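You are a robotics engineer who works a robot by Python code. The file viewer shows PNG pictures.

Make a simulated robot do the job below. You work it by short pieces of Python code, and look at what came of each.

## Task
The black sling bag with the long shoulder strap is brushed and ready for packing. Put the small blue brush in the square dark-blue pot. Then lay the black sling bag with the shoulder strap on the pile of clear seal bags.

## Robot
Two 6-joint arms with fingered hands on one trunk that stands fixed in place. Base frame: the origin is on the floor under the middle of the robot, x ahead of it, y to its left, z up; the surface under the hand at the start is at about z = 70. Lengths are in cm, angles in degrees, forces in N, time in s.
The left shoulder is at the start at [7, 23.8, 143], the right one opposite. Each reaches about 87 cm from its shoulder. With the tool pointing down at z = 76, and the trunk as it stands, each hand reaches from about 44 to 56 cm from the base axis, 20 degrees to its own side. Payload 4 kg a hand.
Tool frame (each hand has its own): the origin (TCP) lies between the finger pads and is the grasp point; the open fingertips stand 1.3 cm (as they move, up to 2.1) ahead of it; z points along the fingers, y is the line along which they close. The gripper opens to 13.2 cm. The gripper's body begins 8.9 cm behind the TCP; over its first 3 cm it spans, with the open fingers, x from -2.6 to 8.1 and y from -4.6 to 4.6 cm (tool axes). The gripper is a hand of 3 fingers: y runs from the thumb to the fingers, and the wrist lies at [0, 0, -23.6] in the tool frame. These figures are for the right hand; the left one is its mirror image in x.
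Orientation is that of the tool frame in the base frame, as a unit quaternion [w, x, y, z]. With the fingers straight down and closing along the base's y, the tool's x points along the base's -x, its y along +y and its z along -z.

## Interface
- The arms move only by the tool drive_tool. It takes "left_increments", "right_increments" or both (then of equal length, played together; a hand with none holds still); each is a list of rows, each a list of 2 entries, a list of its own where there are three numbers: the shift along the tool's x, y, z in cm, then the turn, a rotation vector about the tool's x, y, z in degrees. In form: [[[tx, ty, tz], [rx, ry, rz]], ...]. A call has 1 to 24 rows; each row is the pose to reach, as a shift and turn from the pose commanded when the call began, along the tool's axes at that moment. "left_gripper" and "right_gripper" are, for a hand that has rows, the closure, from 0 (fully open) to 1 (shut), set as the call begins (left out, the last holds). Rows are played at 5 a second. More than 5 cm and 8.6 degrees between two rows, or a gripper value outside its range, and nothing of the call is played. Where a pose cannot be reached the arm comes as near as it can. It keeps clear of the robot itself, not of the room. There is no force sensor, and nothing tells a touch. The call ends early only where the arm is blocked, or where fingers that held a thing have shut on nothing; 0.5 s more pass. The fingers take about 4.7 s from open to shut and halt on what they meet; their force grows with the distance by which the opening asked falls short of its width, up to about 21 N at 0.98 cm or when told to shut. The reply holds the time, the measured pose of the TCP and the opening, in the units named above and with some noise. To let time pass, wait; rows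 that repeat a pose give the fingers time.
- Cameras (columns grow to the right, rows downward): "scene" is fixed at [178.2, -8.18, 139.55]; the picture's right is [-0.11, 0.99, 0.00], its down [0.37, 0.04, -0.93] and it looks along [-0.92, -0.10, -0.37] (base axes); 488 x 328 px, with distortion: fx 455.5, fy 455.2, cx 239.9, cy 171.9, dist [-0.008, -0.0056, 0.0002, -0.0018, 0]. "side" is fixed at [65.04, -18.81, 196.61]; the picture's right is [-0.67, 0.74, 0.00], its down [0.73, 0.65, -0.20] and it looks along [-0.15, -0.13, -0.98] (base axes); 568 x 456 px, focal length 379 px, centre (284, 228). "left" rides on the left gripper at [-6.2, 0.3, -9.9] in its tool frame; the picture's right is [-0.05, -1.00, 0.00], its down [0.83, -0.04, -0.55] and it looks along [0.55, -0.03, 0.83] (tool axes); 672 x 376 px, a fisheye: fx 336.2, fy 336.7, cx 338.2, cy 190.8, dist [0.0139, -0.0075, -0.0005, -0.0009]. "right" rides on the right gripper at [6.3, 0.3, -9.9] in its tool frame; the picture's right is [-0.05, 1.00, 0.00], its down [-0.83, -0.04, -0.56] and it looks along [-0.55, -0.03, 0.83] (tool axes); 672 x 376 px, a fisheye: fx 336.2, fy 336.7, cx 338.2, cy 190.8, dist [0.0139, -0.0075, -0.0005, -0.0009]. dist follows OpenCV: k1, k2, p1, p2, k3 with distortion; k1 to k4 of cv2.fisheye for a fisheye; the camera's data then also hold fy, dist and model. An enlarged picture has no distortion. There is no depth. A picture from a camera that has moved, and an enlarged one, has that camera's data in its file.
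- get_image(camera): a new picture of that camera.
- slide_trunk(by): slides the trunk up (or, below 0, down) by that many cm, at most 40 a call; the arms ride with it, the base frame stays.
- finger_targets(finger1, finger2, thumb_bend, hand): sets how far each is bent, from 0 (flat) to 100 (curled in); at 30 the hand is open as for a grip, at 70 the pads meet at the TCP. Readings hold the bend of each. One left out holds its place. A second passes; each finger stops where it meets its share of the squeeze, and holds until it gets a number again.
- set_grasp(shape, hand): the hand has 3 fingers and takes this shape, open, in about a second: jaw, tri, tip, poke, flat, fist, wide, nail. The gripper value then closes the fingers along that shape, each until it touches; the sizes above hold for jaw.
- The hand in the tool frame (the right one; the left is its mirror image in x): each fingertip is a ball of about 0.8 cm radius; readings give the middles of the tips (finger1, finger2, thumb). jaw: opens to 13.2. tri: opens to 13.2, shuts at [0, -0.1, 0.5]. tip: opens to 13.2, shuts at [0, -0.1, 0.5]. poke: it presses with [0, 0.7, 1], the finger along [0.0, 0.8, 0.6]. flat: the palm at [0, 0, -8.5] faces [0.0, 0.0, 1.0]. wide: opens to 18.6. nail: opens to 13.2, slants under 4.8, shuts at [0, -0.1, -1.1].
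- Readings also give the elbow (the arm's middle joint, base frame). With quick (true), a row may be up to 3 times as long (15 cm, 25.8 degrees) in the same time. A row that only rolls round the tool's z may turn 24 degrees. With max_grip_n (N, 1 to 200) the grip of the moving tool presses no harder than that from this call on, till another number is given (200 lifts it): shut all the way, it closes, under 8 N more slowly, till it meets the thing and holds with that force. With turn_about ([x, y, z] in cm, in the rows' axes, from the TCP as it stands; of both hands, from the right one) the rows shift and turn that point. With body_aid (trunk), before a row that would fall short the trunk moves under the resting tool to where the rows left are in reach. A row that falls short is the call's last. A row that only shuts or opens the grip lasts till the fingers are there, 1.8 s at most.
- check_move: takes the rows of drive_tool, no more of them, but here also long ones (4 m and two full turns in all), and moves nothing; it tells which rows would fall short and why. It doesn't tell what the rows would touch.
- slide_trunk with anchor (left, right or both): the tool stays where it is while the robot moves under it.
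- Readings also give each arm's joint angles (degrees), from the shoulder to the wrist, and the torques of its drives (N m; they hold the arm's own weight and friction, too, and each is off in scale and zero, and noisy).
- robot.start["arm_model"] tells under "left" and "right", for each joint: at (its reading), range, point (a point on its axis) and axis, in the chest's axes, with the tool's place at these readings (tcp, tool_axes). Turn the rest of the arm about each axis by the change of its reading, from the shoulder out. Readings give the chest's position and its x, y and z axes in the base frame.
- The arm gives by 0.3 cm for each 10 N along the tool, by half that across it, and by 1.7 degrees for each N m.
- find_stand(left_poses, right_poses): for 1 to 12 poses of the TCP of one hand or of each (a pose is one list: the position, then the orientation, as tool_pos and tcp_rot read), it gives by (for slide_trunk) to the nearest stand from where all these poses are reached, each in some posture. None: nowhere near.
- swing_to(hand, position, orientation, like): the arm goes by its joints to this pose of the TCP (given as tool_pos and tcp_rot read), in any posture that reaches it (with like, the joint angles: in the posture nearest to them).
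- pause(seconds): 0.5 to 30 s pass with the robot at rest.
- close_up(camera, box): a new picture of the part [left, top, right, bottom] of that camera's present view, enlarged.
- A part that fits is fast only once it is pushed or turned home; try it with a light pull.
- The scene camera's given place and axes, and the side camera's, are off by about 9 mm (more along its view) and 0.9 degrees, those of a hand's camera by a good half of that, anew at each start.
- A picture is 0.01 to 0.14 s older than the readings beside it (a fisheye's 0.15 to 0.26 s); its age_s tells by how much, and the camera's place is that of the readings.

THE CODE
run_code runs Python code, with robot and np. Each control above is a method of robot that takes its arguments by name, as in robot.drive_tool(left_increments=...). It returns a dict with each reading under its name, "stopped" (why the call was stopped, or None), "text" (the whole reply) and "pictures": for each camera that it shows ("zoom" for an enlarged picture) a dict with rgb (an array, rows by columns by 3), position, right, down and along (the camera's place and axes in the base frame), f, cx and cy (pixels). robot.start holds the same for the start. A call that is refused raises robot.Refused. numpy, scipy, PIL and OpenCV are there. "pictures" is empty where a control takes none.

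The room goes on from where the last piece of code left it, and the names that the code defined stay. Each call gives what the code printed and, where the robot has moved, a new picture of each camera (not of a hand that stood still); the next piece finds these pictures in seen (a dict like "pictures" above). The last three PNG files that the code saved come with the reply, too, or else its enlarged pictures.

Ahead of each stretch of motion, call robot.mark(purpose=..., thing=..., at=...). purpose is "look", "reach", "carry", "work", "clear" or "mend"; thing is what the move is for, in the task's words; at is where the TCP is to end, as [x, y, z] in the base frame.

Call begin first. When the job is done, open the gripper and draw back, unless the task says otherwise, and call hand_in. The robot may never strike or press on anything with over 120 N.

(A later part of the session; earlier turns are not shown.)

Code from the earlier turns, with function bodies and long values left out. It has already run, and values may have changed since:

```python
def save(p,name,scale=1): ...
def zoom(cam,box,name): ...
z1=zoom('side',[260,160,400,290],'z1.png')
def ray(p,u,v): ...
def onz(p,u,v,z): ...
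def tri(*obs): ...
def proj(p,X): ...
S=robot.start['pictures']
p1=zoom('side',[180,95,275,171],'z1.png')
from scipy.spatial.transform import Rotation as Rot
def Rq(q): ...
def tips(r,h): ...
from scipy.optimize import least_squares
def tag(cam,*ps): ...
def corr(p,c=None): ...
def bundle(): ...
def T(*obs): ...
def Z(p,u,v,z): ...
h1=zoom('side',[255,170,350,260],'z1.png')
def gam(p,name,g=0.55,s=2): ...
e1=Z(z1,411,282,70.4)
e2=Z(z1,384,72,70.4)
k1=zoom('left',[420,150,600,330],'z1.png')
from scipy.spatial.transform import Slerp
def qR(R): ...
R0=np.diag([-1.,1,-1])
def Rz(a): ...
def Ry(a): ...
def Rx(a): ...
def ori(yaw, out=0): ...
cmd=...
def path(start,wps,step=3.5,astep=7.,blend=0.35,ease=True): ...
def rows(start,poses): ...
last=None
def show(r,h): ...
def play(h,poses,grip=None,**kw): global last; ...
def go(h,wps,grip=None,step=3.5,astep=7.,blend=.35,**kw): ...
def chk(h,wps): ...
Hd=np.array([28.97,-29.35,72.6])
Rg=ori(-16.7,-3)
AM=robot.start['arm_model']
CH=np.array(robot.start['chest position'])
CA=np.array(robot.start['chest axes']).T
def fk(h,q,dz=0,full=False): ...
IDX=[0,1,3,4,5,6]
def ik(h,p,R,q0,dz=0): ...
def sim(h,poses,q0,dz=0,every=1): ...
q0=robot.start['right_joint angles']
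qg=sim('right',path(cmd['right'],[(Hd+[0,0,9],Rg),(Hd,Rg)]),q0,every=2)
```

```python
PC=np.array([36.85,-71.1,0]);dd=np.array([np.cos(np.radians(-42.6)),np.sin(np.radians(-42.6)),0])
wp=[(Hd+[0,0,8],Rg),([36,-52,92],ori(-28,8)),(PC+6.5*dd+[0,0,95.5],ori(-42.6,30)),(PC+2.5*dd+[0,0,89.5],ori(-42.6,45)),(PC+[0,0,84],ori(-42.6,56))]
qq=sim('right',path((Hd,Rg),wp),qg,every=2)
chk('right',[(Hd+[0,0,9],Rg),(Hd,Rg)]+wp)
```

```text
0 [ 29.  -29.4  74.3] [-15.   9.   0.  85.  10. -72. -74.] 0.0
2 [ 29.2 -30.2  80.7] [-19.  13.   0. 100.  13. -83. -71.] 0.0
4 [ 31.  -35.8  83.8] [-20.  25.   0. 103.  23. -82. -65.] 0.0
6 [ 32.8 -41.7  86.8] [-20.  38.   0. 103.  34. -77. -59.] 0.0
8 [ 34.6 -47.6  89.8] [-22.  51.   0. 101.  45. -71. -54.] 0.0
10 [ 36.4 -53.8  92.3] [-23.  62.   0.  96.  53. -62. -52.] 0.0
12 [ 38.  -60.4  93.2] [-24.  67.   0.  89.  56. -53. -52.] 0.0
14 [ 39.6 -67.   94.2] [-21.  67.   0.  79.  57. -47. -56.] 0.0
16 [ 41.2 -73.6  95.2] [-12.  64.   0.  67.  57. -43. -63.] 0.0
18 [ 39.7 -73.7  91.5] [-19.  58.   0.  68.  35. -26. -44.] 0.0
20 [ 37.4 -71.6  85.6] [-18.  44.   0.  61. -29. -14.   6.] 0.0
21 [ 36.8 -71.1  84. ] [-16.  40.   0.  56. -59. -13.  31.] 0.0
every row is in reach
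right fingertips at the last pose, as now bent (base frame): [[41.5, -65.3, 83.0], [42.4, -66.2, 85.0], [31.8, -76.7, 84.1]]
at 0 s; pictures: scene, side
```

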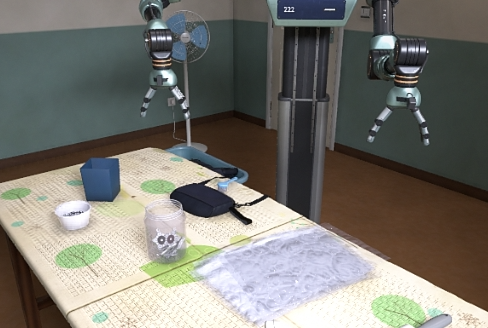

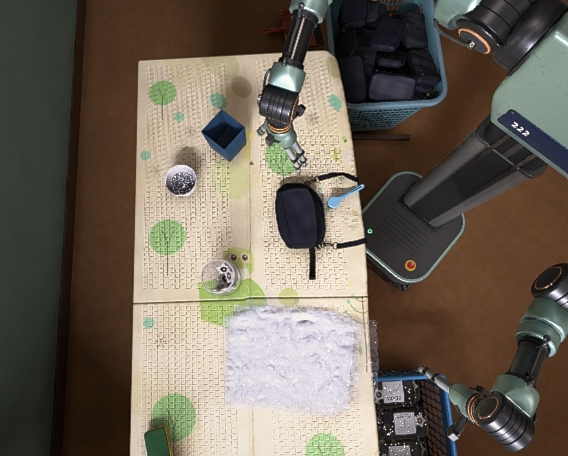

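```python
robot.mark(purpose='reach',thing='small blue brush',at=Hd.tolist())
r=go('right',[(Hd+[0,0,8],Rg)],grip=0.5)
def pic(cam,name=None,g=.7,s=2):
    p=robot.get_image(camera=cam)['pictures'][cam];p['cam']=cam
    if name: gam(p,name,g,s)
    return p
def zm(cam,box,name=None,g=.7,s=1.5):
    p=robot.close_up(camera=cam,box=box)['pictures']['zoom'];p['cam']=cam
    if name: gam(p,name,g,s)
    return p
```

```text
t 2.9 stopped None pos [28.78, -29.08, 80.93] rot [-0.027, 0.144, 0.989, 0.003] w 6.54 bend [50.0, 50.0, 50.0] tips [[1.22, 4.14, 0.54], [-1.19, 4.06, 0.51], [-0.08, -4.22, 0.41]] q [-19.8, 11.3, 0.0, 101.1, 11.6, -84.0, -71.2] tau [1.34, 3.4, 0.45, 5.9, 0.14, -0.14, -0.06] chest [0.37, 0.07, 143.0]
at 3 s; pictures: scene, right, side
```

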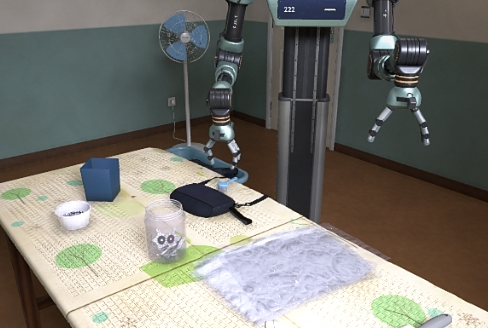

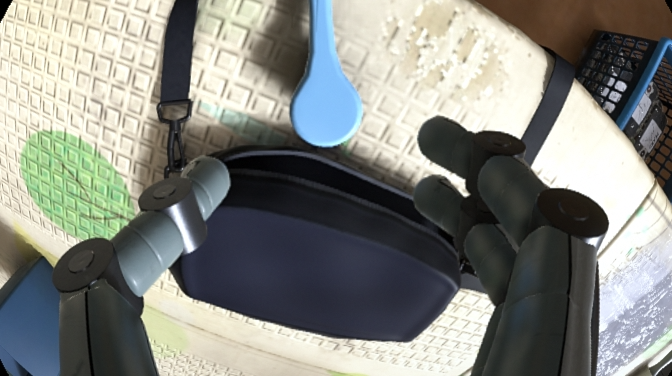

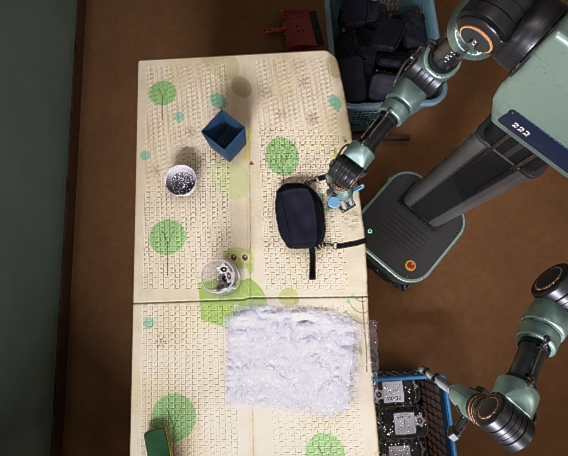

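```python
c1=zm('right',[250,10,410,170],'z1.png',g=.9,s=1)
c2=zm('right',[160,100,480,370],'z2.png',g=.5,s=1.5)
c3=zm('scene',[190,135,271,205],'z3.png',s=2)
print(proj(corr(c1),[28.97,-29.35,73.0]),c1['position'])
for t in tips(last,'right'): print(t,proj(corr(c3),t)*2)
```

```text
[341.98 466.02] [ 23.49 -27.18  91.24]
[ 28.76 -24.76  80.45] [531.15 281.71]
[ 31.05 -25.52  80.35] [504.41 305.69]
[ 27.63 -33.14  80.52] [317.8  262.09]
at 3 s; pictures: z1.png, z2.png, z3.png
```

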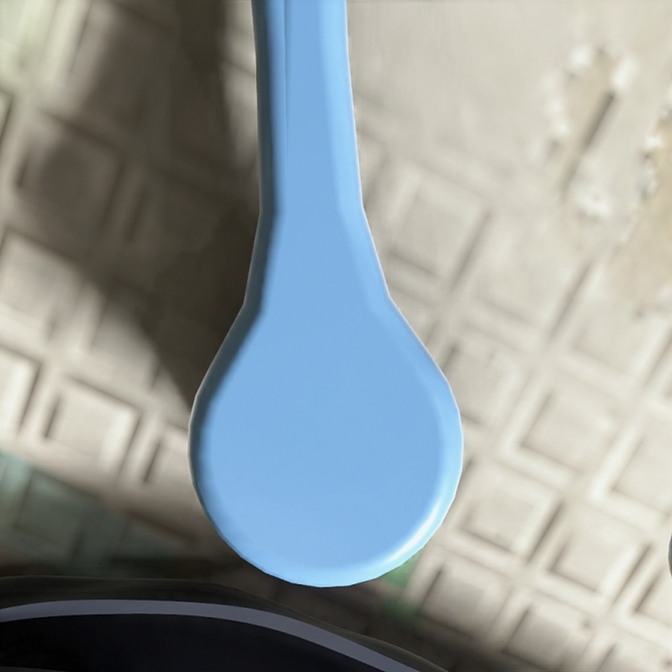

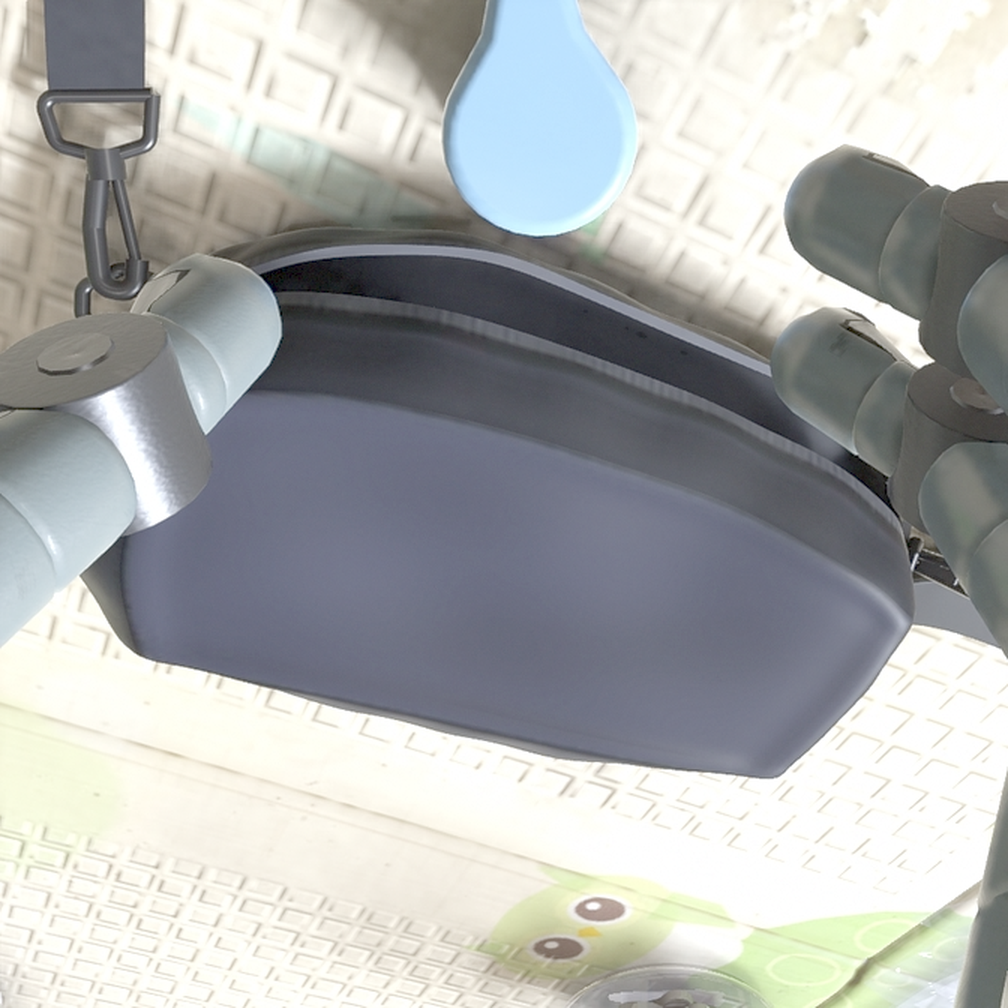

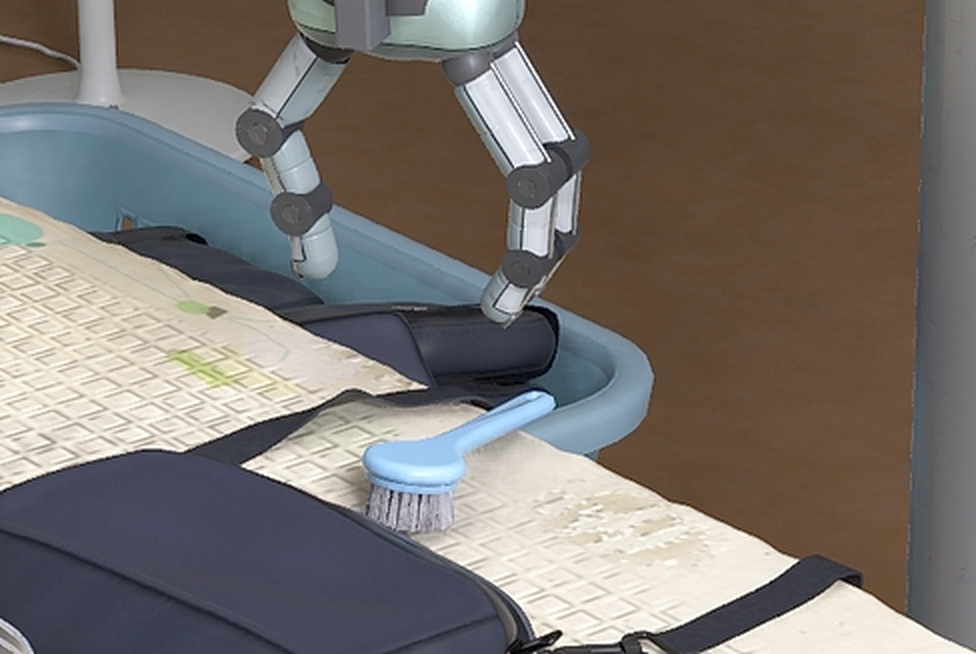

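```python
hc=Z(c1,326,452,72.7);print(hc,Z(c1,300,0,71.7))
def sync(h):
    cmd[h]=(np.array(last[h+'_tool_pos']),cmd[h][1])
rr=robot.get_image(camera='right');print([ (k,rr[k]) for k in rr if 'tool_pos' in k])
sync('right')
G=np.array([(hc[0]+28.97)/2-0.05,(hc[1]-29.35)/2,72.8])
r=go('right',[(G,Rg)],step=2.5)
r=play('right',[cmd['right']],grip=1.0,max_grip_n=10)
c4=zm('scene',[190,150,271,205],'z3.png',s=2)
c5=zm('right',[220,40,460,260],'z1.png',g=.9,s=1)
```

```text
[ 28.77 -29.54  72.7 ] [ 23.11 -27.84  71.7 ]
[]
t 4.4 stopped None pos [28.78, -29.51, 72.89] rot [-0.027, 0.144, 0.989, 0.003] w 6.54 bend [50.0, 50.0, 50.0] tips [[1.22, 4.14, 0.54], [-1.19, 4.06, 0.51], [-0.08, -4.22, 0.41]] q [-14.4, 8.6, 0.0, 81.2, 9.8, -69.8, -75.0] tau [2.28, 3.1, 0.39, 4.9, 0.12, -0.07, -0.03] chest [0.38, 0.07, 143.0]
t 6.5 stopped None pos [28.81, -29.53, 72.92] rot [-0.027, 0.144, 0.989, 0.002] w 3.41 bend [60.0, 59.0, 60.0] tips [[1.24, 2.39, 0.44], [-1.2, 2.58, 0.56], [-0.04, -2.53, 0.32]] q [-14.4, 8.7, 0.0, 81.3, 9.8, -69.9, -75.0] tau [3.16, 1.95, 0.41, 4.89, 0.1, -0.19, 0.01] chest [0.37, 0.07, 143.0]
at 6 s; pictures: scene, right, side, z3.png, z1.png
```

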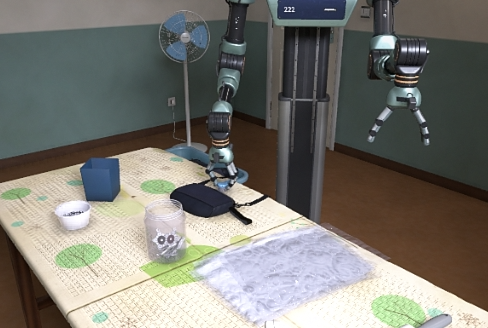

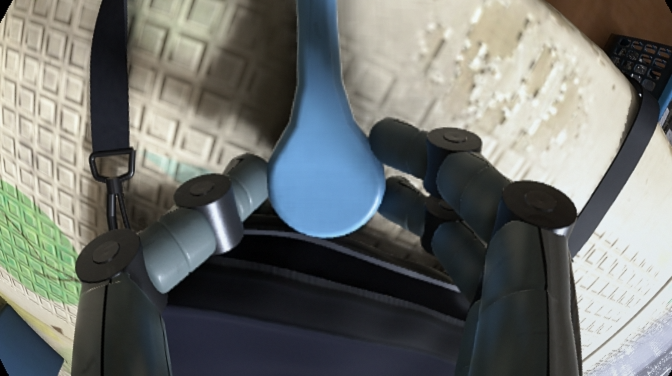

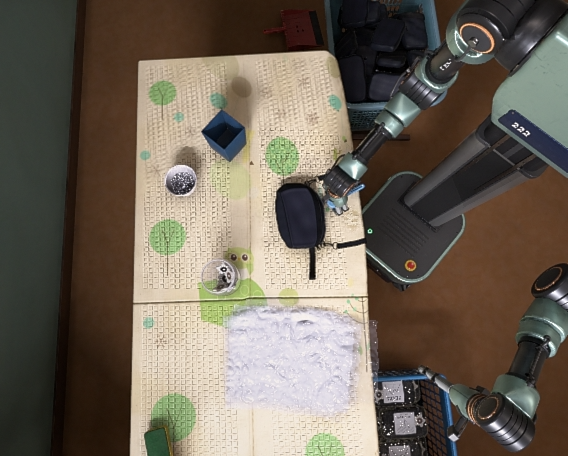

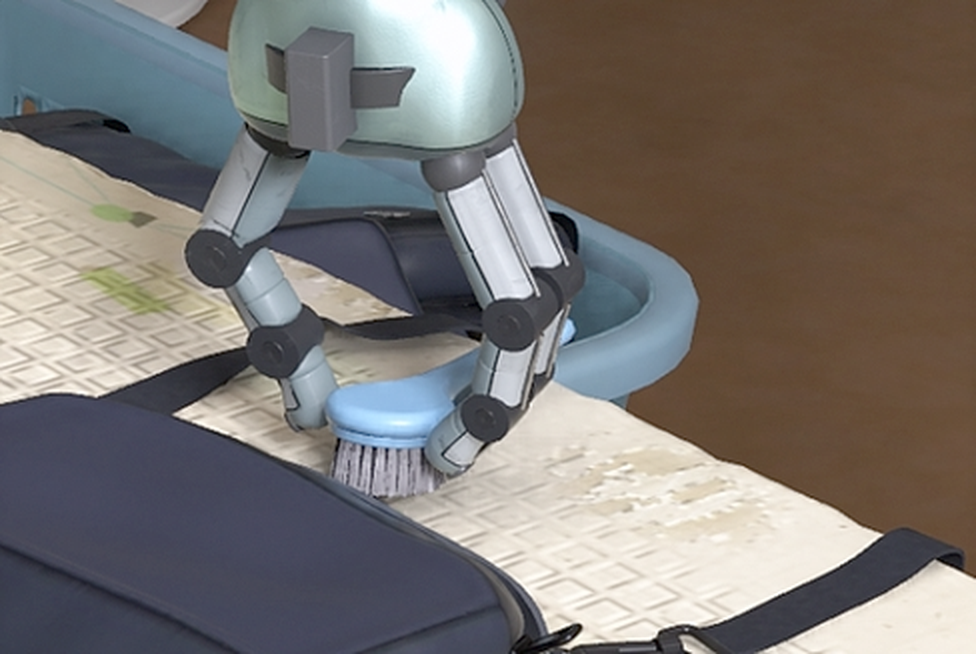

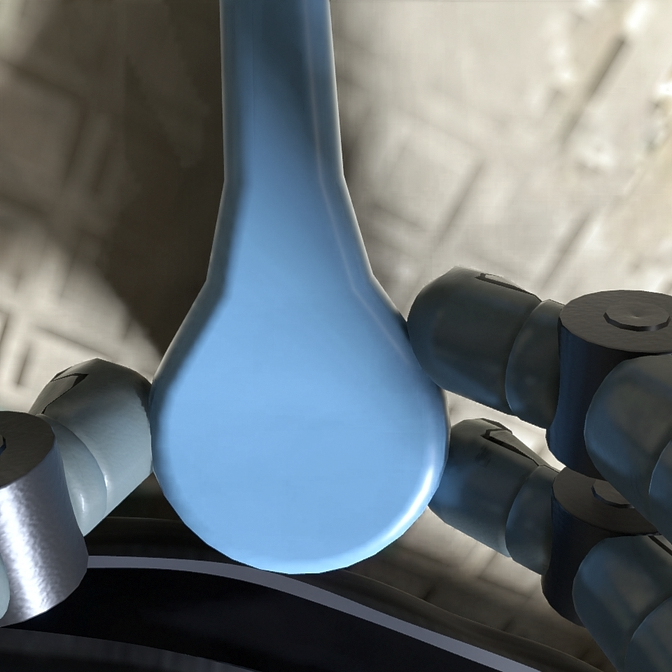

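```python
robot.mark(purpose='carry',thing='small blue brush',at=[36.85,-71.1,84])
Pg=np.array(last['right_tool_pos']);Qg=Rq(last['right_tcp_rot'])
tail_t=Qg.T@(np.array([16.3,-25.65,70.41])-Pg);print(tail_t)
r=go('right',[(G+[0,0,8],Rg),([36,-52,92],ori(-28,8))])
def tool(r,h='right'): return np.array(r[h+'_tool_pos']),Rq(r[h+'_tcp_rot'])
P,Q=tool(last);tl=P+Q@tail_t
def box(cam,X,w,h):
    u,v=proj(corr(S[cam]),X);return [int(u-w/2),int(v-h/2),int(u+w/2),int(v+h/2)]
d1=zm('scene',box('scene',(P+tl)/2,81,55),'z1.png',s=2);d2=zm('side',box('side',(P+tl)/2,95,76),'z2.png',s=2)
print(tl,proj(corr(d1),tl)*2,proj(corr(d2),tl)*2)
```

```text
[12.94  0.16  3.21]
t 9.9 stopped None pos [35.95, -52.13, 91.58] rot [0.067, 0.242, 0.968, -0.018] w 3.37 bend [60.0, 59.0, 60.0] tips [[1.24, 2.39, 0.44], [-1.2, 2.58, 0.56], [-0.04, -2.53, 0.32]] q [-23.3, 60.2, 0.0, 97.8, 52.3, -64.3, -52.7] tau [3.52, 12.27, 0.6, 3.05, 0.11, -0.03, -0.04] chest [0.22, -0.12, 143.04]
[ 25.1  -46.17  86.61] [641.03 353.62] [803.69 431.02]
at 10 s; pictures: scene, right, side, z1.png, z2.png
```

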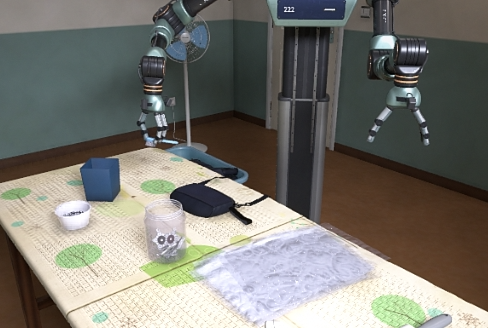

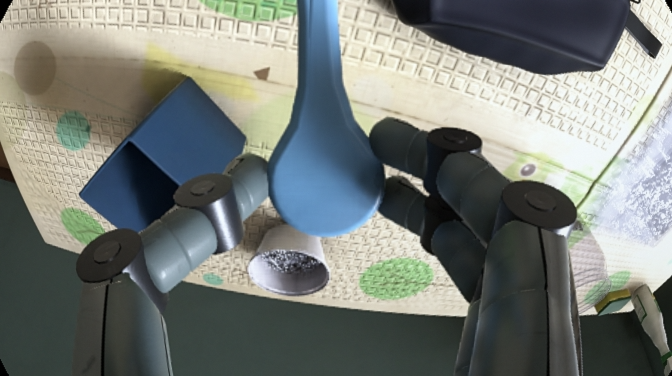

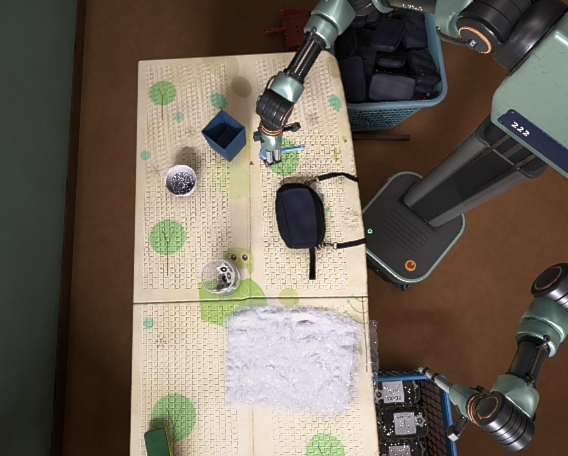

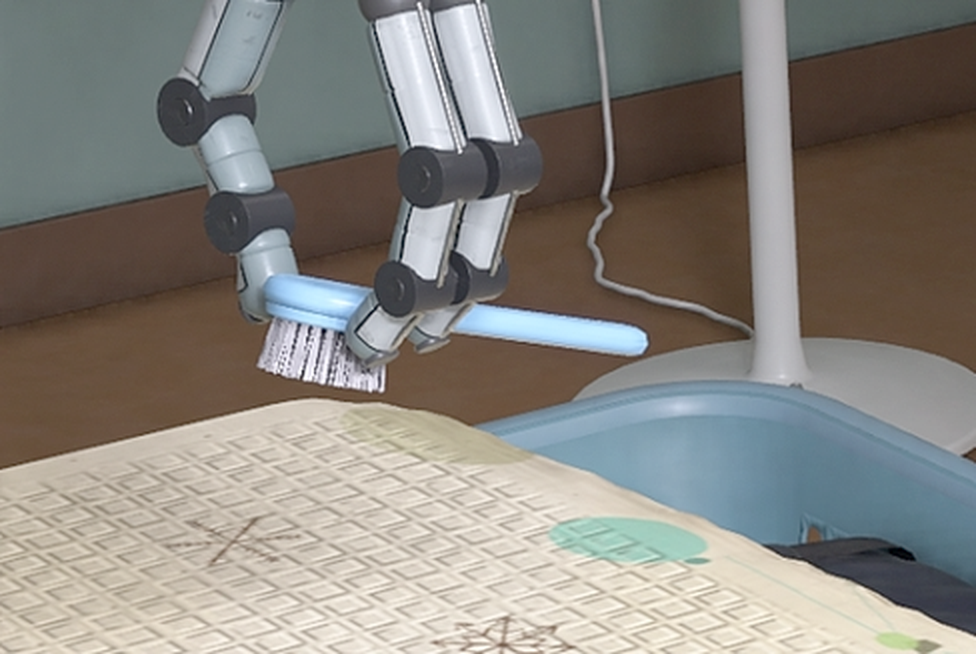

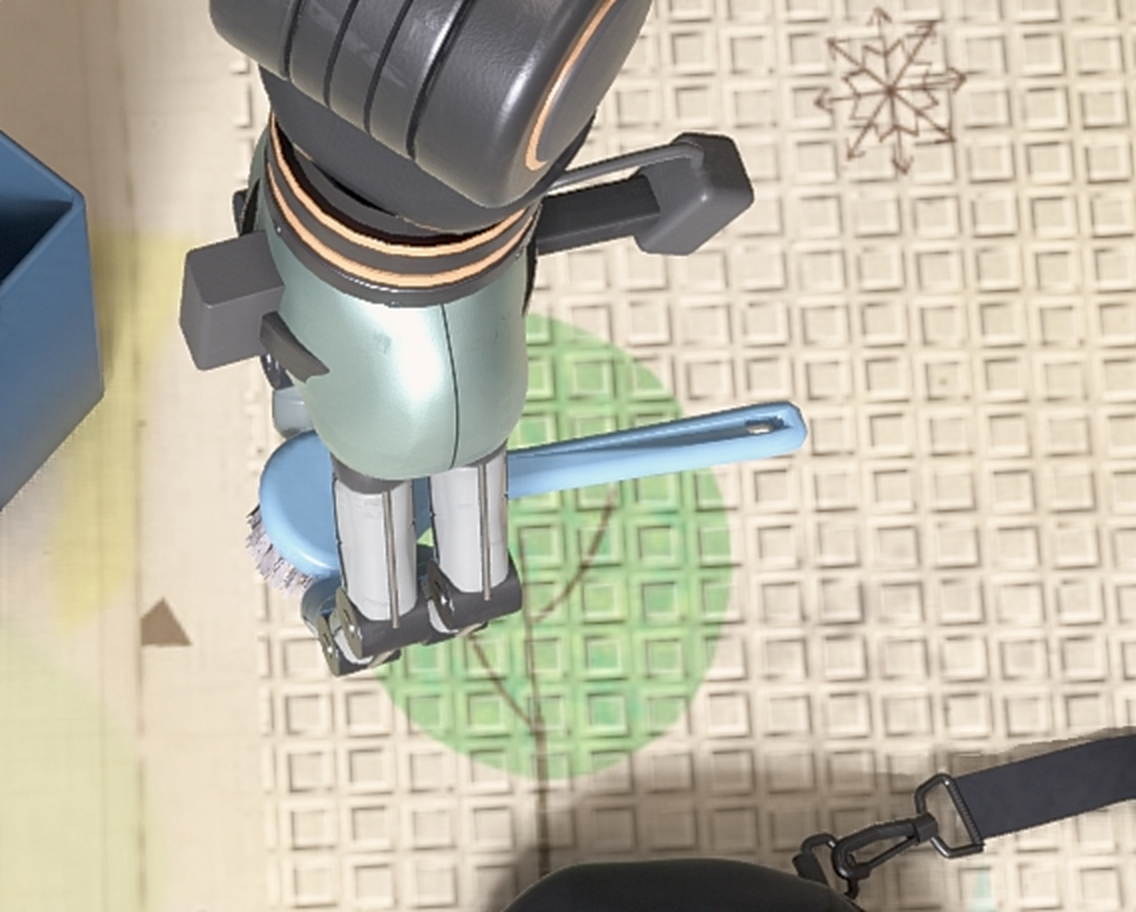

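```python
X,_=T((d1,646/2,342/2),(d2,805/2,428/2));tail_t=Q.T@(X-P);print(X,_,tail_t)
pp=zm('side',[200,108,250,163],'z1.png',g=.4,s=1.5)
for z in(70.5,71,72,73): print(z,Z(p1,285,203,z), proj(corr(pp),[32.65,-75.65,z])*1.5)
pa=np.array([42.11-31.98,-75.94+76.35,0]);pa/=np.linalg.norm(pa);pb=np.array([-pa[1],pa[0],0])
def potd(X):
    w=X-PC;a,b=abs(w@pa),abs(w@pb);hw=4.55+.4*(min(X[2],82.7)-70.4)/12.3
    d2_=hw-max(a,b) if max(a,b)<hw else np.hypot(max(a-hw,0),max(b-hw,0))
    return np.hypot(d2_,max(X[2]-82.7,0))-.12
def clear(P,Q,w=2.5):
    pts={'tail':(tail_t,.6),'mid':(tail_t*.6,.6),'bris':([0,0,1.3],2.0),'f1':([1.2,w,.5],.9),'f2':([-1.2,w,.5],.9),'th':([0,-w,.4],.9),'k1':([1.2,w+1.3,-1.5],1.4),'kt':([0,-w-1,-1.8],1.4),'cam':([7,0,-10],2.2)}
    return {k:round(float(potd(P+Q@np.array(v))-r),1) for k,(v,r) in pts.items()},(P+Q@tail_t).round(1)
Rp=ori(-42.6,56)
wp=[(PC+6.5*dd+[0,0,95.5],ori(-42.6,30)),(PC+3*dd+[0,0,89.5],ori(-42.6,45)),(PC+0.6*dd+[0,0,83.8],Rp)]
for p,R in path((P,cmd['right'][1]),wp): print(p.round(1),*clear(p,R))
print(clear(*wp[-1],3.2))
```

```text
[ 25.16 -46.04  87.01] [0.06, 0.06] [12.9   0.3   2.81]
70.5 [ 32.59 -75.51  70.5 ] [454.48 257.32]
71 [ 32.72 -75.29  71.  ] [451.89 249.43]
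72 [ 32.98 -74.84  72.  ] [446.65 233.46]
73 [ 33.23 -74.39  73.  ] [441.34 217.27]
[ 36.4 -53.8  91.9] {'tail': 19.4, 'mid': 16.8, 'bris': 12.4, 'f1': 16.3, 'f2': 15.4, 'th': 12.4, 'k1': 17.9, 'kt': 13.0, 'cam': 22.3} [ 25.8 -47.6  86.9]
[ 37.2 -57.1  92.4] {'tail': 16.1, 'mid': 13.8, 'bris': 10.1, 'f1': 13.7, 'f2': 13.0, 'th': 10.6, 'k1': 15.5, 'kt': 11.6, 'cam': 20.5} [ 27.  -50.7  86.8]
[ 38.  -60.4  93. ] {'tail': 12.8, 'mid': 11.1, 'bris': 8.4, 'f1': 11.5, 'f2': 11.2, 'th': 9.5, 'k1': 13.4, 'kt': 10.9, 'cam': 18.9} [ 28.3 -53.9  86.8]
[ 38.8 -63.7  93.5] {'tail': 9.6, 'mid': 8.7, 'bris': 7.7, 'f1': 10.1, 'f2': 10.3, 'th': 9.5, 'k1': 11.9, 'kt': 11.1, 'cam': 17.6} [ 29.7 -57.   86.7]
[ 39.6 -67.1  94.1] {'tail': 6.6, 'mid': 6.9, 'bris': 8.1, 'f1': 9.5, 'f2': 10.3, 'th': 10.4, 'k1': 11.1, 'kt': 12.0, 'cam': 16.5} [ 31.  -60.3  86.6]
[ 40.4 -70.4  94.6] {'tail': 4.1, 'mid': 6.4, 'bris': 8.7, 'f1': 9.9, 'f2': 11.0, 'th': 10.9, 'k1': 11.2, 'kt': 12.5, 'cam': 15.9} [ 32.4 -63.5  86.6]
[ 41.2 -73.7  95.2] {'tail': 3.2, 'mid': 7.3, 'bris': 9.2, 'f1': 10.4, 'f2': 11.7, 'th': 11.1, 'k1': 11.7, 'kt': 12.5, 'cam': 15.6} [ 33.9 -66.8  86.6]
[ 41.1 -74.9  94.2] {'tail': 2.3, 'mid': 6.8, 'bris': 8.3, 'f1': 9.4, 'f2': 10.8, 'th': 10.2, 'k1': 10.6, 'kt': 11.5, 'cam': 13.7} [ 34.4 -68.4  84.7]
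[ 39.9 -73.9  91.5] {'tail': 1.2, 'mid': 4.3, 'bris': 5.8, 'f1': 6.6, 'f2': 8.2, 'th': 7.4, 'k1': 7.7, 'kt': 8.6, 'cam': 9.6} [ 34.2 -68.2  81. ]
[ 38.8 -72.9  88.6] {'tail': 0.9, 'mid': 3.0, 'bris': 3.4, 'f1': 3.9, 'f2': 5.4, 'th': 4.7, 'k1': 4.7, 'kt': 5.7, 'cam': 5.7} [ 34.  -68.1  77.2]
[ 37.8 -72.   85.4] {'tail': 0.7, 'mid': 2.5, 'bris': 1.7, 'f1': 1.9, 'f2': 2.6, 'th': 2.2, 'k1': 1.7, 'kt': 2.9, 'cam': 2.7} [ 33.9 -68.   73.4]
[ 37.3 -71.5  83.8] {'tail': 0.6, 'mid': 2.3, 'bris': 1.7, 'f1': 1.9, 'f2': 1.7, 'th': 1.6, 'k1': 0.1, 'kt': 1.3, 'cam': 2.4} [ 33.9 -68.   71.5]
({'tail': 0.6, 'mid': 2.3, 'bris': 1.7, 'f1': 1.4, 'f2': 1.3, 'th': 1.2, 'k1': -0.3, 'kt': 1.0, 'cam': 2.4}, array([ 33.9, -68. ,  71.5]))
at 10 s; pictures: z1.png
```

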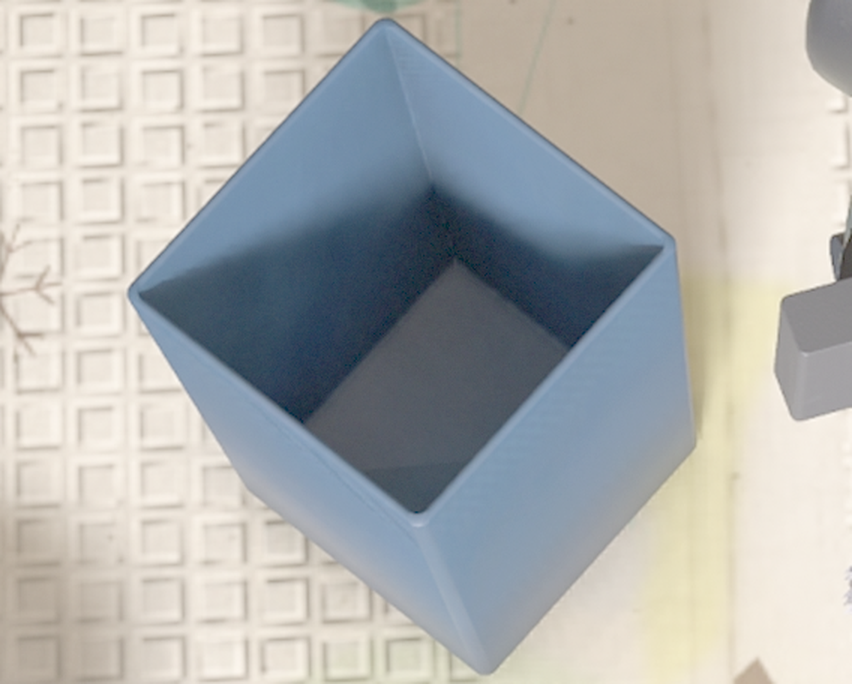

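```python
def cyl(c,r,hl):
    a=np.linspace(0,2*np.pi,10,endpoint=False)
    return [np.array([c[0]+s*hl,c[1]+r*np.cos(t),c[2]+r*np.sin(t)]) for s in(-1,0,1) for t in a]
def clear2(P,Q):
    o={}
    for w in(2.5,3.2):
        pts={'tail':([tail_t],.55),'bris':([np.array([1.8*np.cos(t)-.4,1.8*np.sin(t),2.4+.35*np.cos(t)]) for t in np.linspace(0,6.28,12)],0),'f1':([[1.2,w,.5]],.9),'f2':([[-1.2,w,.5]],.9),'th':([[0,-w,.4]],.9),'k1':(cyl([1.2,w+1.6,-1.3],.9,1.15),0),'kt':(cyl([0,-w-1,-1.8],.95,1.2),0),'m1':(cyl([1.2,w+2.3,-4.5],1,1.2),0),'cam':([[7,0,-10]],2.2)}
        for k,(vs,r) in pts.items(): o[k]=min(o.get(k,99),round(float(min(potd(P+Q@np.array(v)) for v in vs)-r),2))
    return o,(P+Q@tail_t).round(1)
nn=np.array([-dd[1],dd[0],0])
for out in(56,60,63):
  for a in(1.2,1.8,2.4):
    for b in(-.5,):
        print(out,a,b,*clear2(PC+a*dd+b*nn+[0,0,84.1],ori(-42.6,out)))
Rp=ori(-42.6,60);Pp=PC+1.8*dd-.4*nn+[0,0,84.1]
wp=[(PC+7*dd+[0,0,95.5],ori(-42.6,30)),(PC+3.8*dd-.3*nn+[0,0,89.5],ori(-42.6,47)),(Pp,Rp)]
sync('right')
qq=sim('right',path(cmd['right'],wp,3,5),last['right_joint angles'])
```

```text
56 1.2 -0.5 {'tail': 1.18, 'bris': 0.94, 'f1': 1.36, 'f2': 1.53, 'th': 0.7, 'k1': 0.34, 'kt': 1.2, 'm1': 1.28, 'cam': 1.89} [ 34.  -68.8  71.8]
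56 1.8 -0.5 {'tail': 1.61, 'bris': 0.64, 'f1': 0.93, 'f2': 1.32, 'th': 0.42, 'k1': 0.69, 'kt': 1.34, 'm1': 1.28, 'cam': 1.32} [ 34.4 -69.2  71.8]
56 2.4 -0.5 {'tail': 2.03, 'bris': 0.26, 'f1': 0.51, 'f2': 1.17, 'th': 0.22, 'k1': 0.88, 'kt': 1.04, 'm1': 1.28, 'cam': 0.77} [ 34.9 -69.6  71.8]
60 1.2 -0.5 {'tail': 1.79, 'bris': 1.02, 'f1': 1.29, 'f2': 1.61, 'th': 0.7, 'k1': 0.28, 'kt': 1.12, 'm1': 0.98, 'cam': 1.69} [ 34.6 -69.3  71.5]
60 1.8 -0.5 {'tail': 2.21, 'bris': 0.6, 'f1': 0.87, 'f2': 1.4, 'th': 0.43, 'k1': 0.65, 'kt': 1.26, 'm1': 0.98, 'cam': 1.1} [ 35.1 -69.7  71.5]
60 2.4 -0.5 {'tail': 2.64, 'bris': 0.18, 'f1': 0.45, 'f2': 1.25, 'th': 0.24, 'k1': 0.8, 'kt': 0.94, 'm1': 0.98, 'cam': 0.51} [ 35.5 -70.2  71.5]
63 1.2 -0.5 {'tail': 2.25, 'bris': 0.98, 'f1': 1.25, 'f2': 1.67, 'th': 0.71, 'k1': 0.24, 'kt': 1.06, 'm1': 0.75, 'cam': 1.61} [ 35.1 -69.8  71.3]
63 1.8 -0.5 {'tail': 2.67, 'bris': 0.55, 'f1': 0.82, 'f2': 1.46, 'th': 0.44, 'k1': 0.65, 'kt': 1.2, 'm1': 0.75, 'cam': 1.02} [ 35.6 -70.2  71.3]
63 2.4 -0.5 {'tail': 3.1, 'bris': 0.13, 'f1': 0.4, 'f2': 1.31, 'th': 0.26, 'k1': 0.75, 'kt': 0.88, 'm1': 0.76, 'cam': 0.43} [ 36.  -70.6  71.3]
0 [ 36.3 -53.5  91.8] [-23.  61.   0.  96.  53. -63. -53.] 0.0
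1 [ 37.  -56.2  92.3] [-23.  63.   0.  93.  54. -59. -53.] 0.0
2 [ 37.7 -59.   92.7] [-23.  65.   0.  90.  55. -55. -53.] 0.0
3 [ 38.4 -61.7  93.2] [-23.  66.   0.  86.  56. -52. -54.] 0.0
4 [ 39.1 -64.4  93.6] [-21.  66.   0.  83.  56. -49. -55.] 0.0
5 [ 39.8 -67.1  94.1] [-19.  66.   0.  78.  57. -47. -57.] 0.0
6 [ 40.5 -69.9  94.5] [-16.  65.   0.  73.  57. -46. -60.] 0.0
7 [ 41.2 -72.6  95. ] [-12.  63.   0.  68.  56. -44. -63.] 0.0
8 [ 41.6 -74.7  95. ] [-10.  62.   0.  64.  55. -41. -65.] 0.0
9 [ 41.4 -75.3  94.1] [-11.  61.   0.  64.  51. -36. -61.] 0.0
10 [ 40.7 -74.9  92.5] [-15.  59.   0.  65.  42. -29. -53.] 0.0
11 [ 40.  -74.3  90.8] [-17.  55.   0.  65.  29. -22. -42.] 0.0
12 [ 39.3 -73.8  89. ] [-17.  51.   0.  63.  10. -17. -27.] 0.0
13 [ 38.7 -73.3  87.1] [-16.  46.   0.  59. -19. -13.  -4.] 0.0
14 [ 38.2 -72.8  85.1] [-13.  41.   0.  52. -66. -11.  38.] 0.0
15 [ 37.9 -72.6  84.1] [-11.  39.   0.  47. -91. -13.  61.] 0.0
at 10 s; pictures: none, as the robot has not moved
```

```python
Rp=ori(-42.6,57);Pp=PC+1.7*dd-.35*nn+[0,0,84.0]
wp=[(PC+7*dd+[0,0,95.5],ori(-42.6,30)),(PC+3.8*dd-.3*nn+[0,0,89.5],ori(-42.6,46)),(Pp,Rp)]
robot.mark(purpose='carry',thing='small blue brush',at=Pp.tolist())
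r=go('right',wp,step=3,astep=5)
P,Q=tool(last);print(Pp,clear2(P,Q))
d1=zm('scene',box('scene',P-[0,0,2],105,70),'z1.png',s=2);d2=zm('side',box('side',P,95,76),'z2.png',s=2)
```

```text
t 14.2 stopped None pos [37.85, -72.49, 84.26] rot [0.443, 0.32, 0.819, -0.175] w 3.4 bend [60.0, 59.0, 60.0] tips [[1.24, 2.39, 0.44], [-1.2, 2.58, 0.56], [-0.04, -2.53, 0.32]] q [-12.6, 40.6, 0.0, 51.5, -65.3, -11.1, 37.0] tau [2.71, 13.29, 0.35, 2.15, 0.02, -0.59, -0.08] chest [0.21, -0.13, 143.04]
[ 37.86 -72.51  84.  ] ({'tail': 1.75, 'bris': 0.86, 'f1': 0.91, 'f2': 1.46, 'th': 0.68, 'k1': 0.61, 'kt': 1.59, 'm1': 1.36, 'cam': 1.4}, array([ 34.6, -69.1,  71.9]))
at 14 s; pictures: scene, right, side, z1.png, z2.png
```

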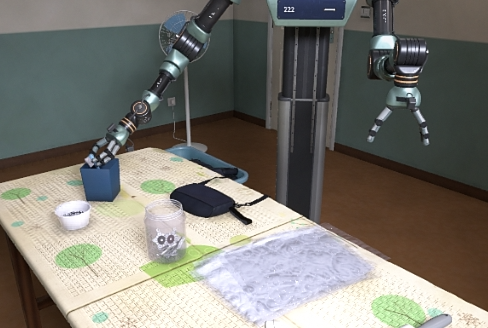

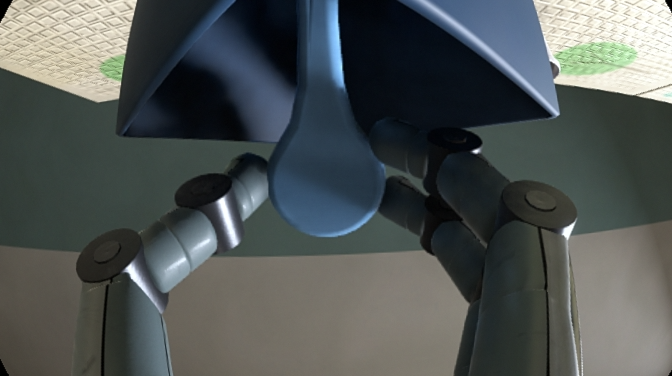

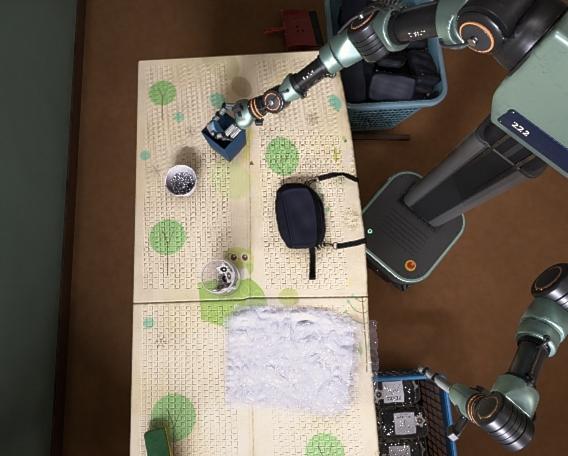

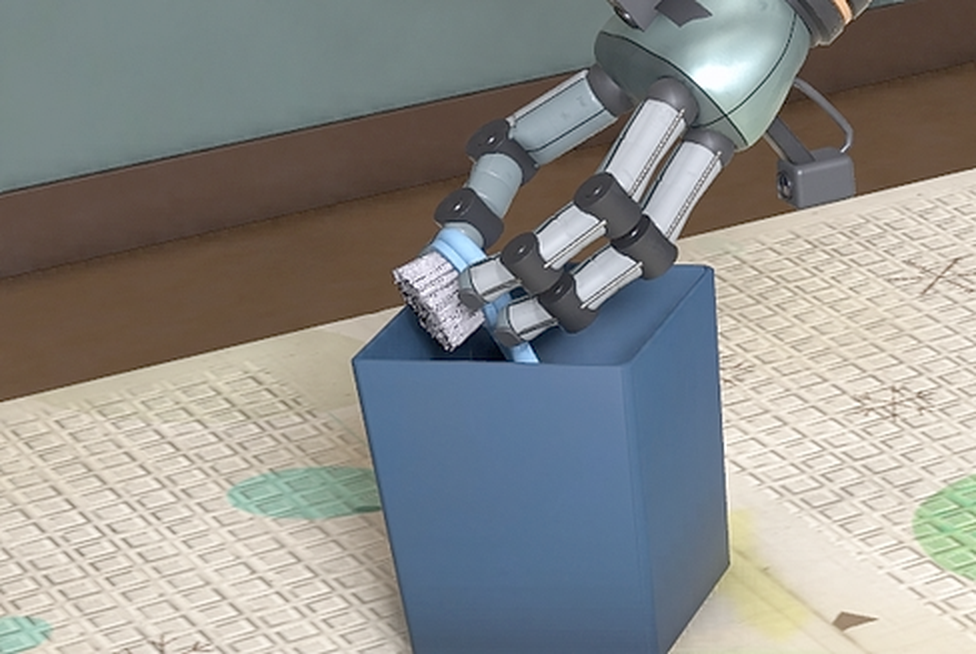

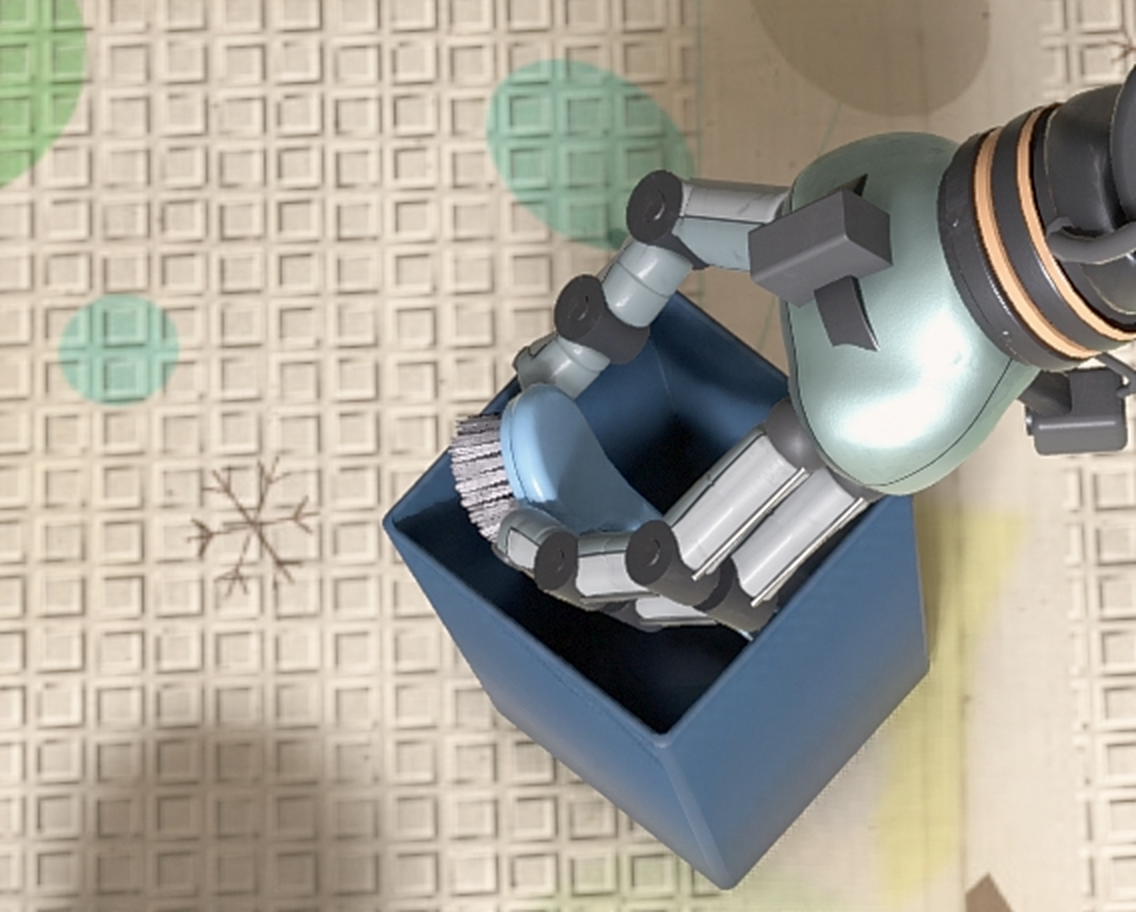

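```python
r=play('right',[(Pp-[0,0,.7],Rp)])
up=Pp+[0,1,7]
robot.mark(purpose='clear',thing='small blue brush',at=up.tolist())
r=play('right',[cmd['right']],grip=0.62)
r=go('right',[(Pp+[0,0,3.5],ori(-42.6,52)),(up,ori(-39,45))],step=3,astep=5)
d1=zm('scene',[55,140,160,210],'z1.png',s=2);d2=zm('side',[180,95,275,171],'z2.png',s=2)
```

```text
t 14.9 stopped None pos [37.78, -72.6, 83.62] rot [0.443, 0.319, 0.819, -0.176] w 3.43 bend [60.0, 59.0, 60.0] tips [[1.24, 2.39, 0.44], [-1.2, 2.58, 0.56], [-0.04, -2.53, 0.32]] q [-11.1, 39.7, 0.0, 48.9, -73.7, -10.4, 44.1] tau [3.11, 12.08, 0.6, 2.05, -0.03, -0.51, -0.01] chest [0.22, -0.12, 143.04]
t 16.4 stopped None pos [37.8, -72.58, 83.63] rot [0.443, 0.32, 0.819, -0.175] w 4.87 bend [55.0, 55.0, 55.0] tips [[1.12, 3.23, 0.53], [-1.2, 3.3, 0.57], [-0.03, -3.33, 0.44]] q [-11.1, 39.7, 0.0, 48.9, -73.6, -10.4, 44.0] tau [2.64, 12.8, 0.58, 2.37, -0.05, -0.61, -0.04] chest [0.21, -0.11, 143.04]
t 17.9 stopped None pos [37.85, -71.7, 91.33] rot [0.359, 0.309, 0.871, -0.13] w 4.92 bend [55.0, 55.0, 55.0] tips [[1.12, 3.23, 0.53], [-1.2, 3.3, 0.57], [0.04, -3.43, 0.37]] q [-29.9, 60.0, 0.0, 75.4, 11.5, -19.9, -17.6] tau [2.87, 13.02, 0.46, 1.38, -0.07, 0.09, -0.08] chest [0.21, -0.14, 143.04]
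at 18 s; pictures: scene, right, side, z1.png, z2.png
```

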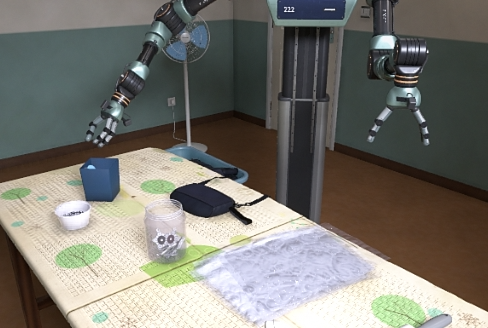

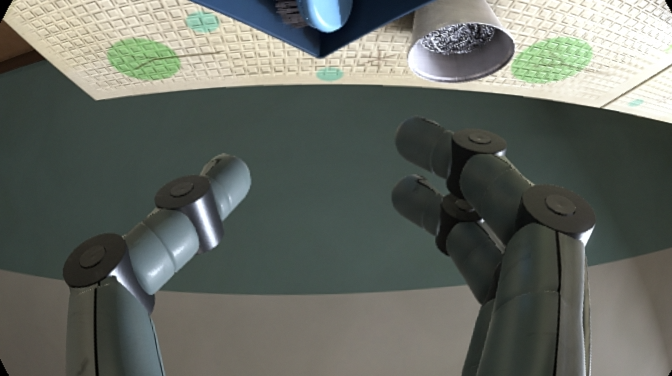

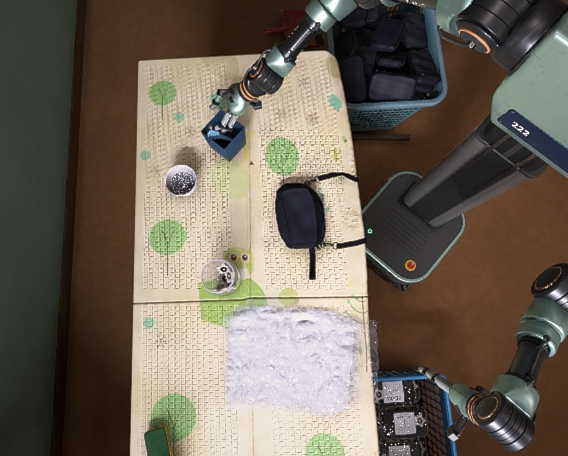

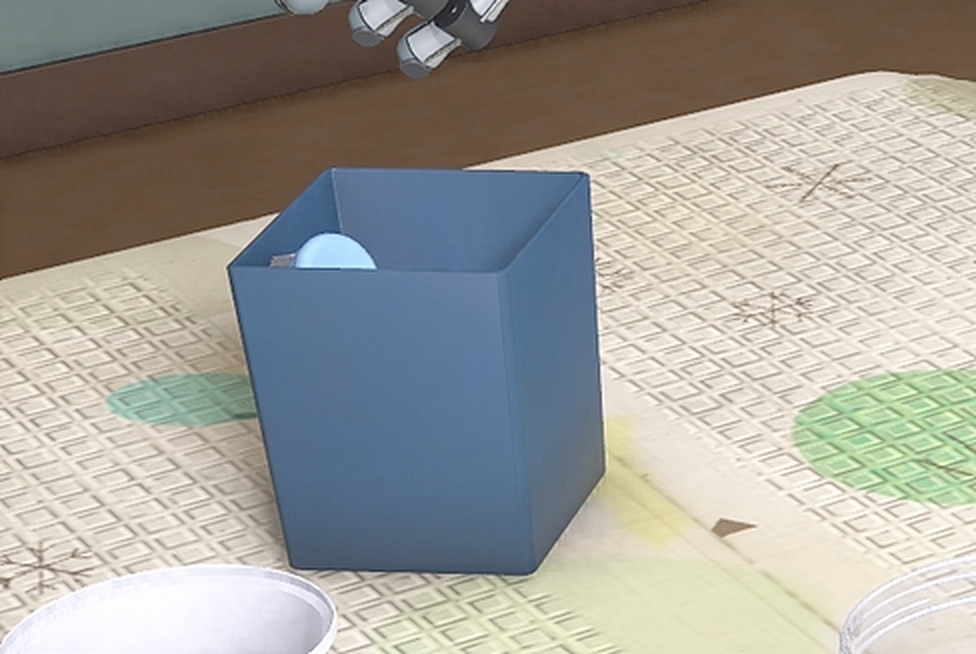

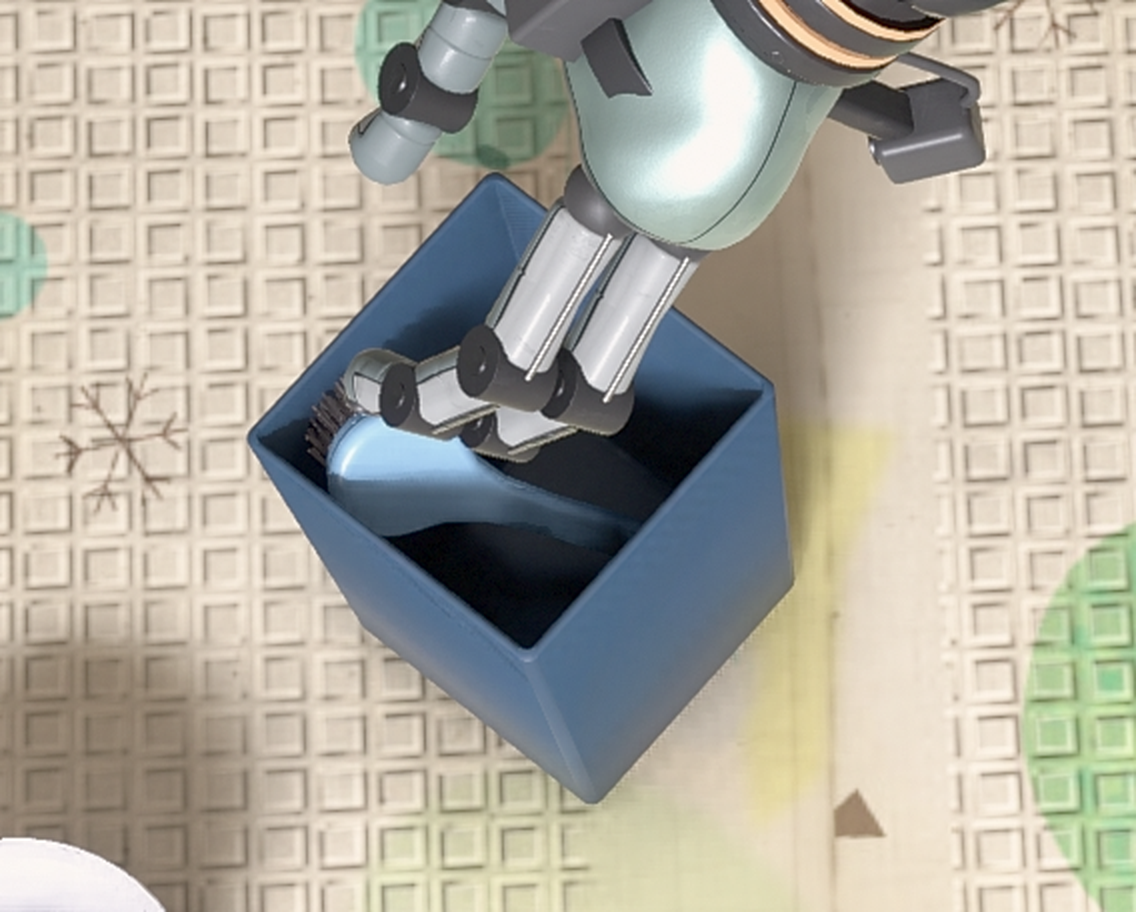

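```python
outl=[(312,205),(296,290),(289,370),(298,470),(315,570),(350,690),(420,785),(470,798),(630,795),(700,772),(760,740),(797,670),(804,560),(796,440),(780,340),(745,280),(690,210),(620,157),(520,130),(400,137)]
O=np.array([Z(h1,u/2,v/2,72.2) for u,v in outl])
for yaw in(44,47,50,53):
    a=Rz(yaw)[:,0];b=Rz(yaw)[:,1];print(yaw,np.ptp(O@a),np.ptp(O@b))
a=Rz(48)[:,0];b=Rz(48)[:,1]
BC=a*((O@a).max()+(O@a).min())/2+b*((O@b).max()+(O@b).min())/2;print(BC)
print(np.c_[(O-BC)@a,(O-BC)@b].round(1).tolist())
print('crate corner',T((S['side'],441,373),(S['left'],232,60)))
m1=zm('side',[340,320,510,456],'z1.png');m2=zm('left',[380,0,672,140],'z2.png',g=1.6);m3=zm('scene',[270,215,400,302],'z3.png',g=1.2,s=2)
print('jar',T((S['side'],219,277),(S['scene'],164,205)))
```

```text
44 22.89316680311368 16.845915339857264
47 23.12201915445649 16.64246322789169
50 23.374708853507386 16.626149478487008
53 23.563330100346924 16.808843575412595
[ 39.44 -34.78   0.  ]
[[-9.5, -6.9], [-6.6, -7.7], [-3.9, -8.3], [-0.4, -8.3], [3.0, -8.1], [7.1, -7.4], [10.5, -5.4], [11.1, -3.9], [11.6, 1.4], [11.1, 3.7], [10.3, 5.8], [8.1, 7.3], [4.4, 8.0], [0.3, 8.3], [-3.1, 8.2], [-5.3, 7.3], [-8.0, 5.8], [-10.1, 3.7], [-11.4, 0.4], [-11.6, -3.7]]
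crate corner (array([41.4 , 52.05, 19.85]), [0.23, 0.23])
jar (array([ 72.07, -38.85,  85.43]), [0.27, 0.27])
at 18 s; pictures: z1.png, z2.png, z3.png
```

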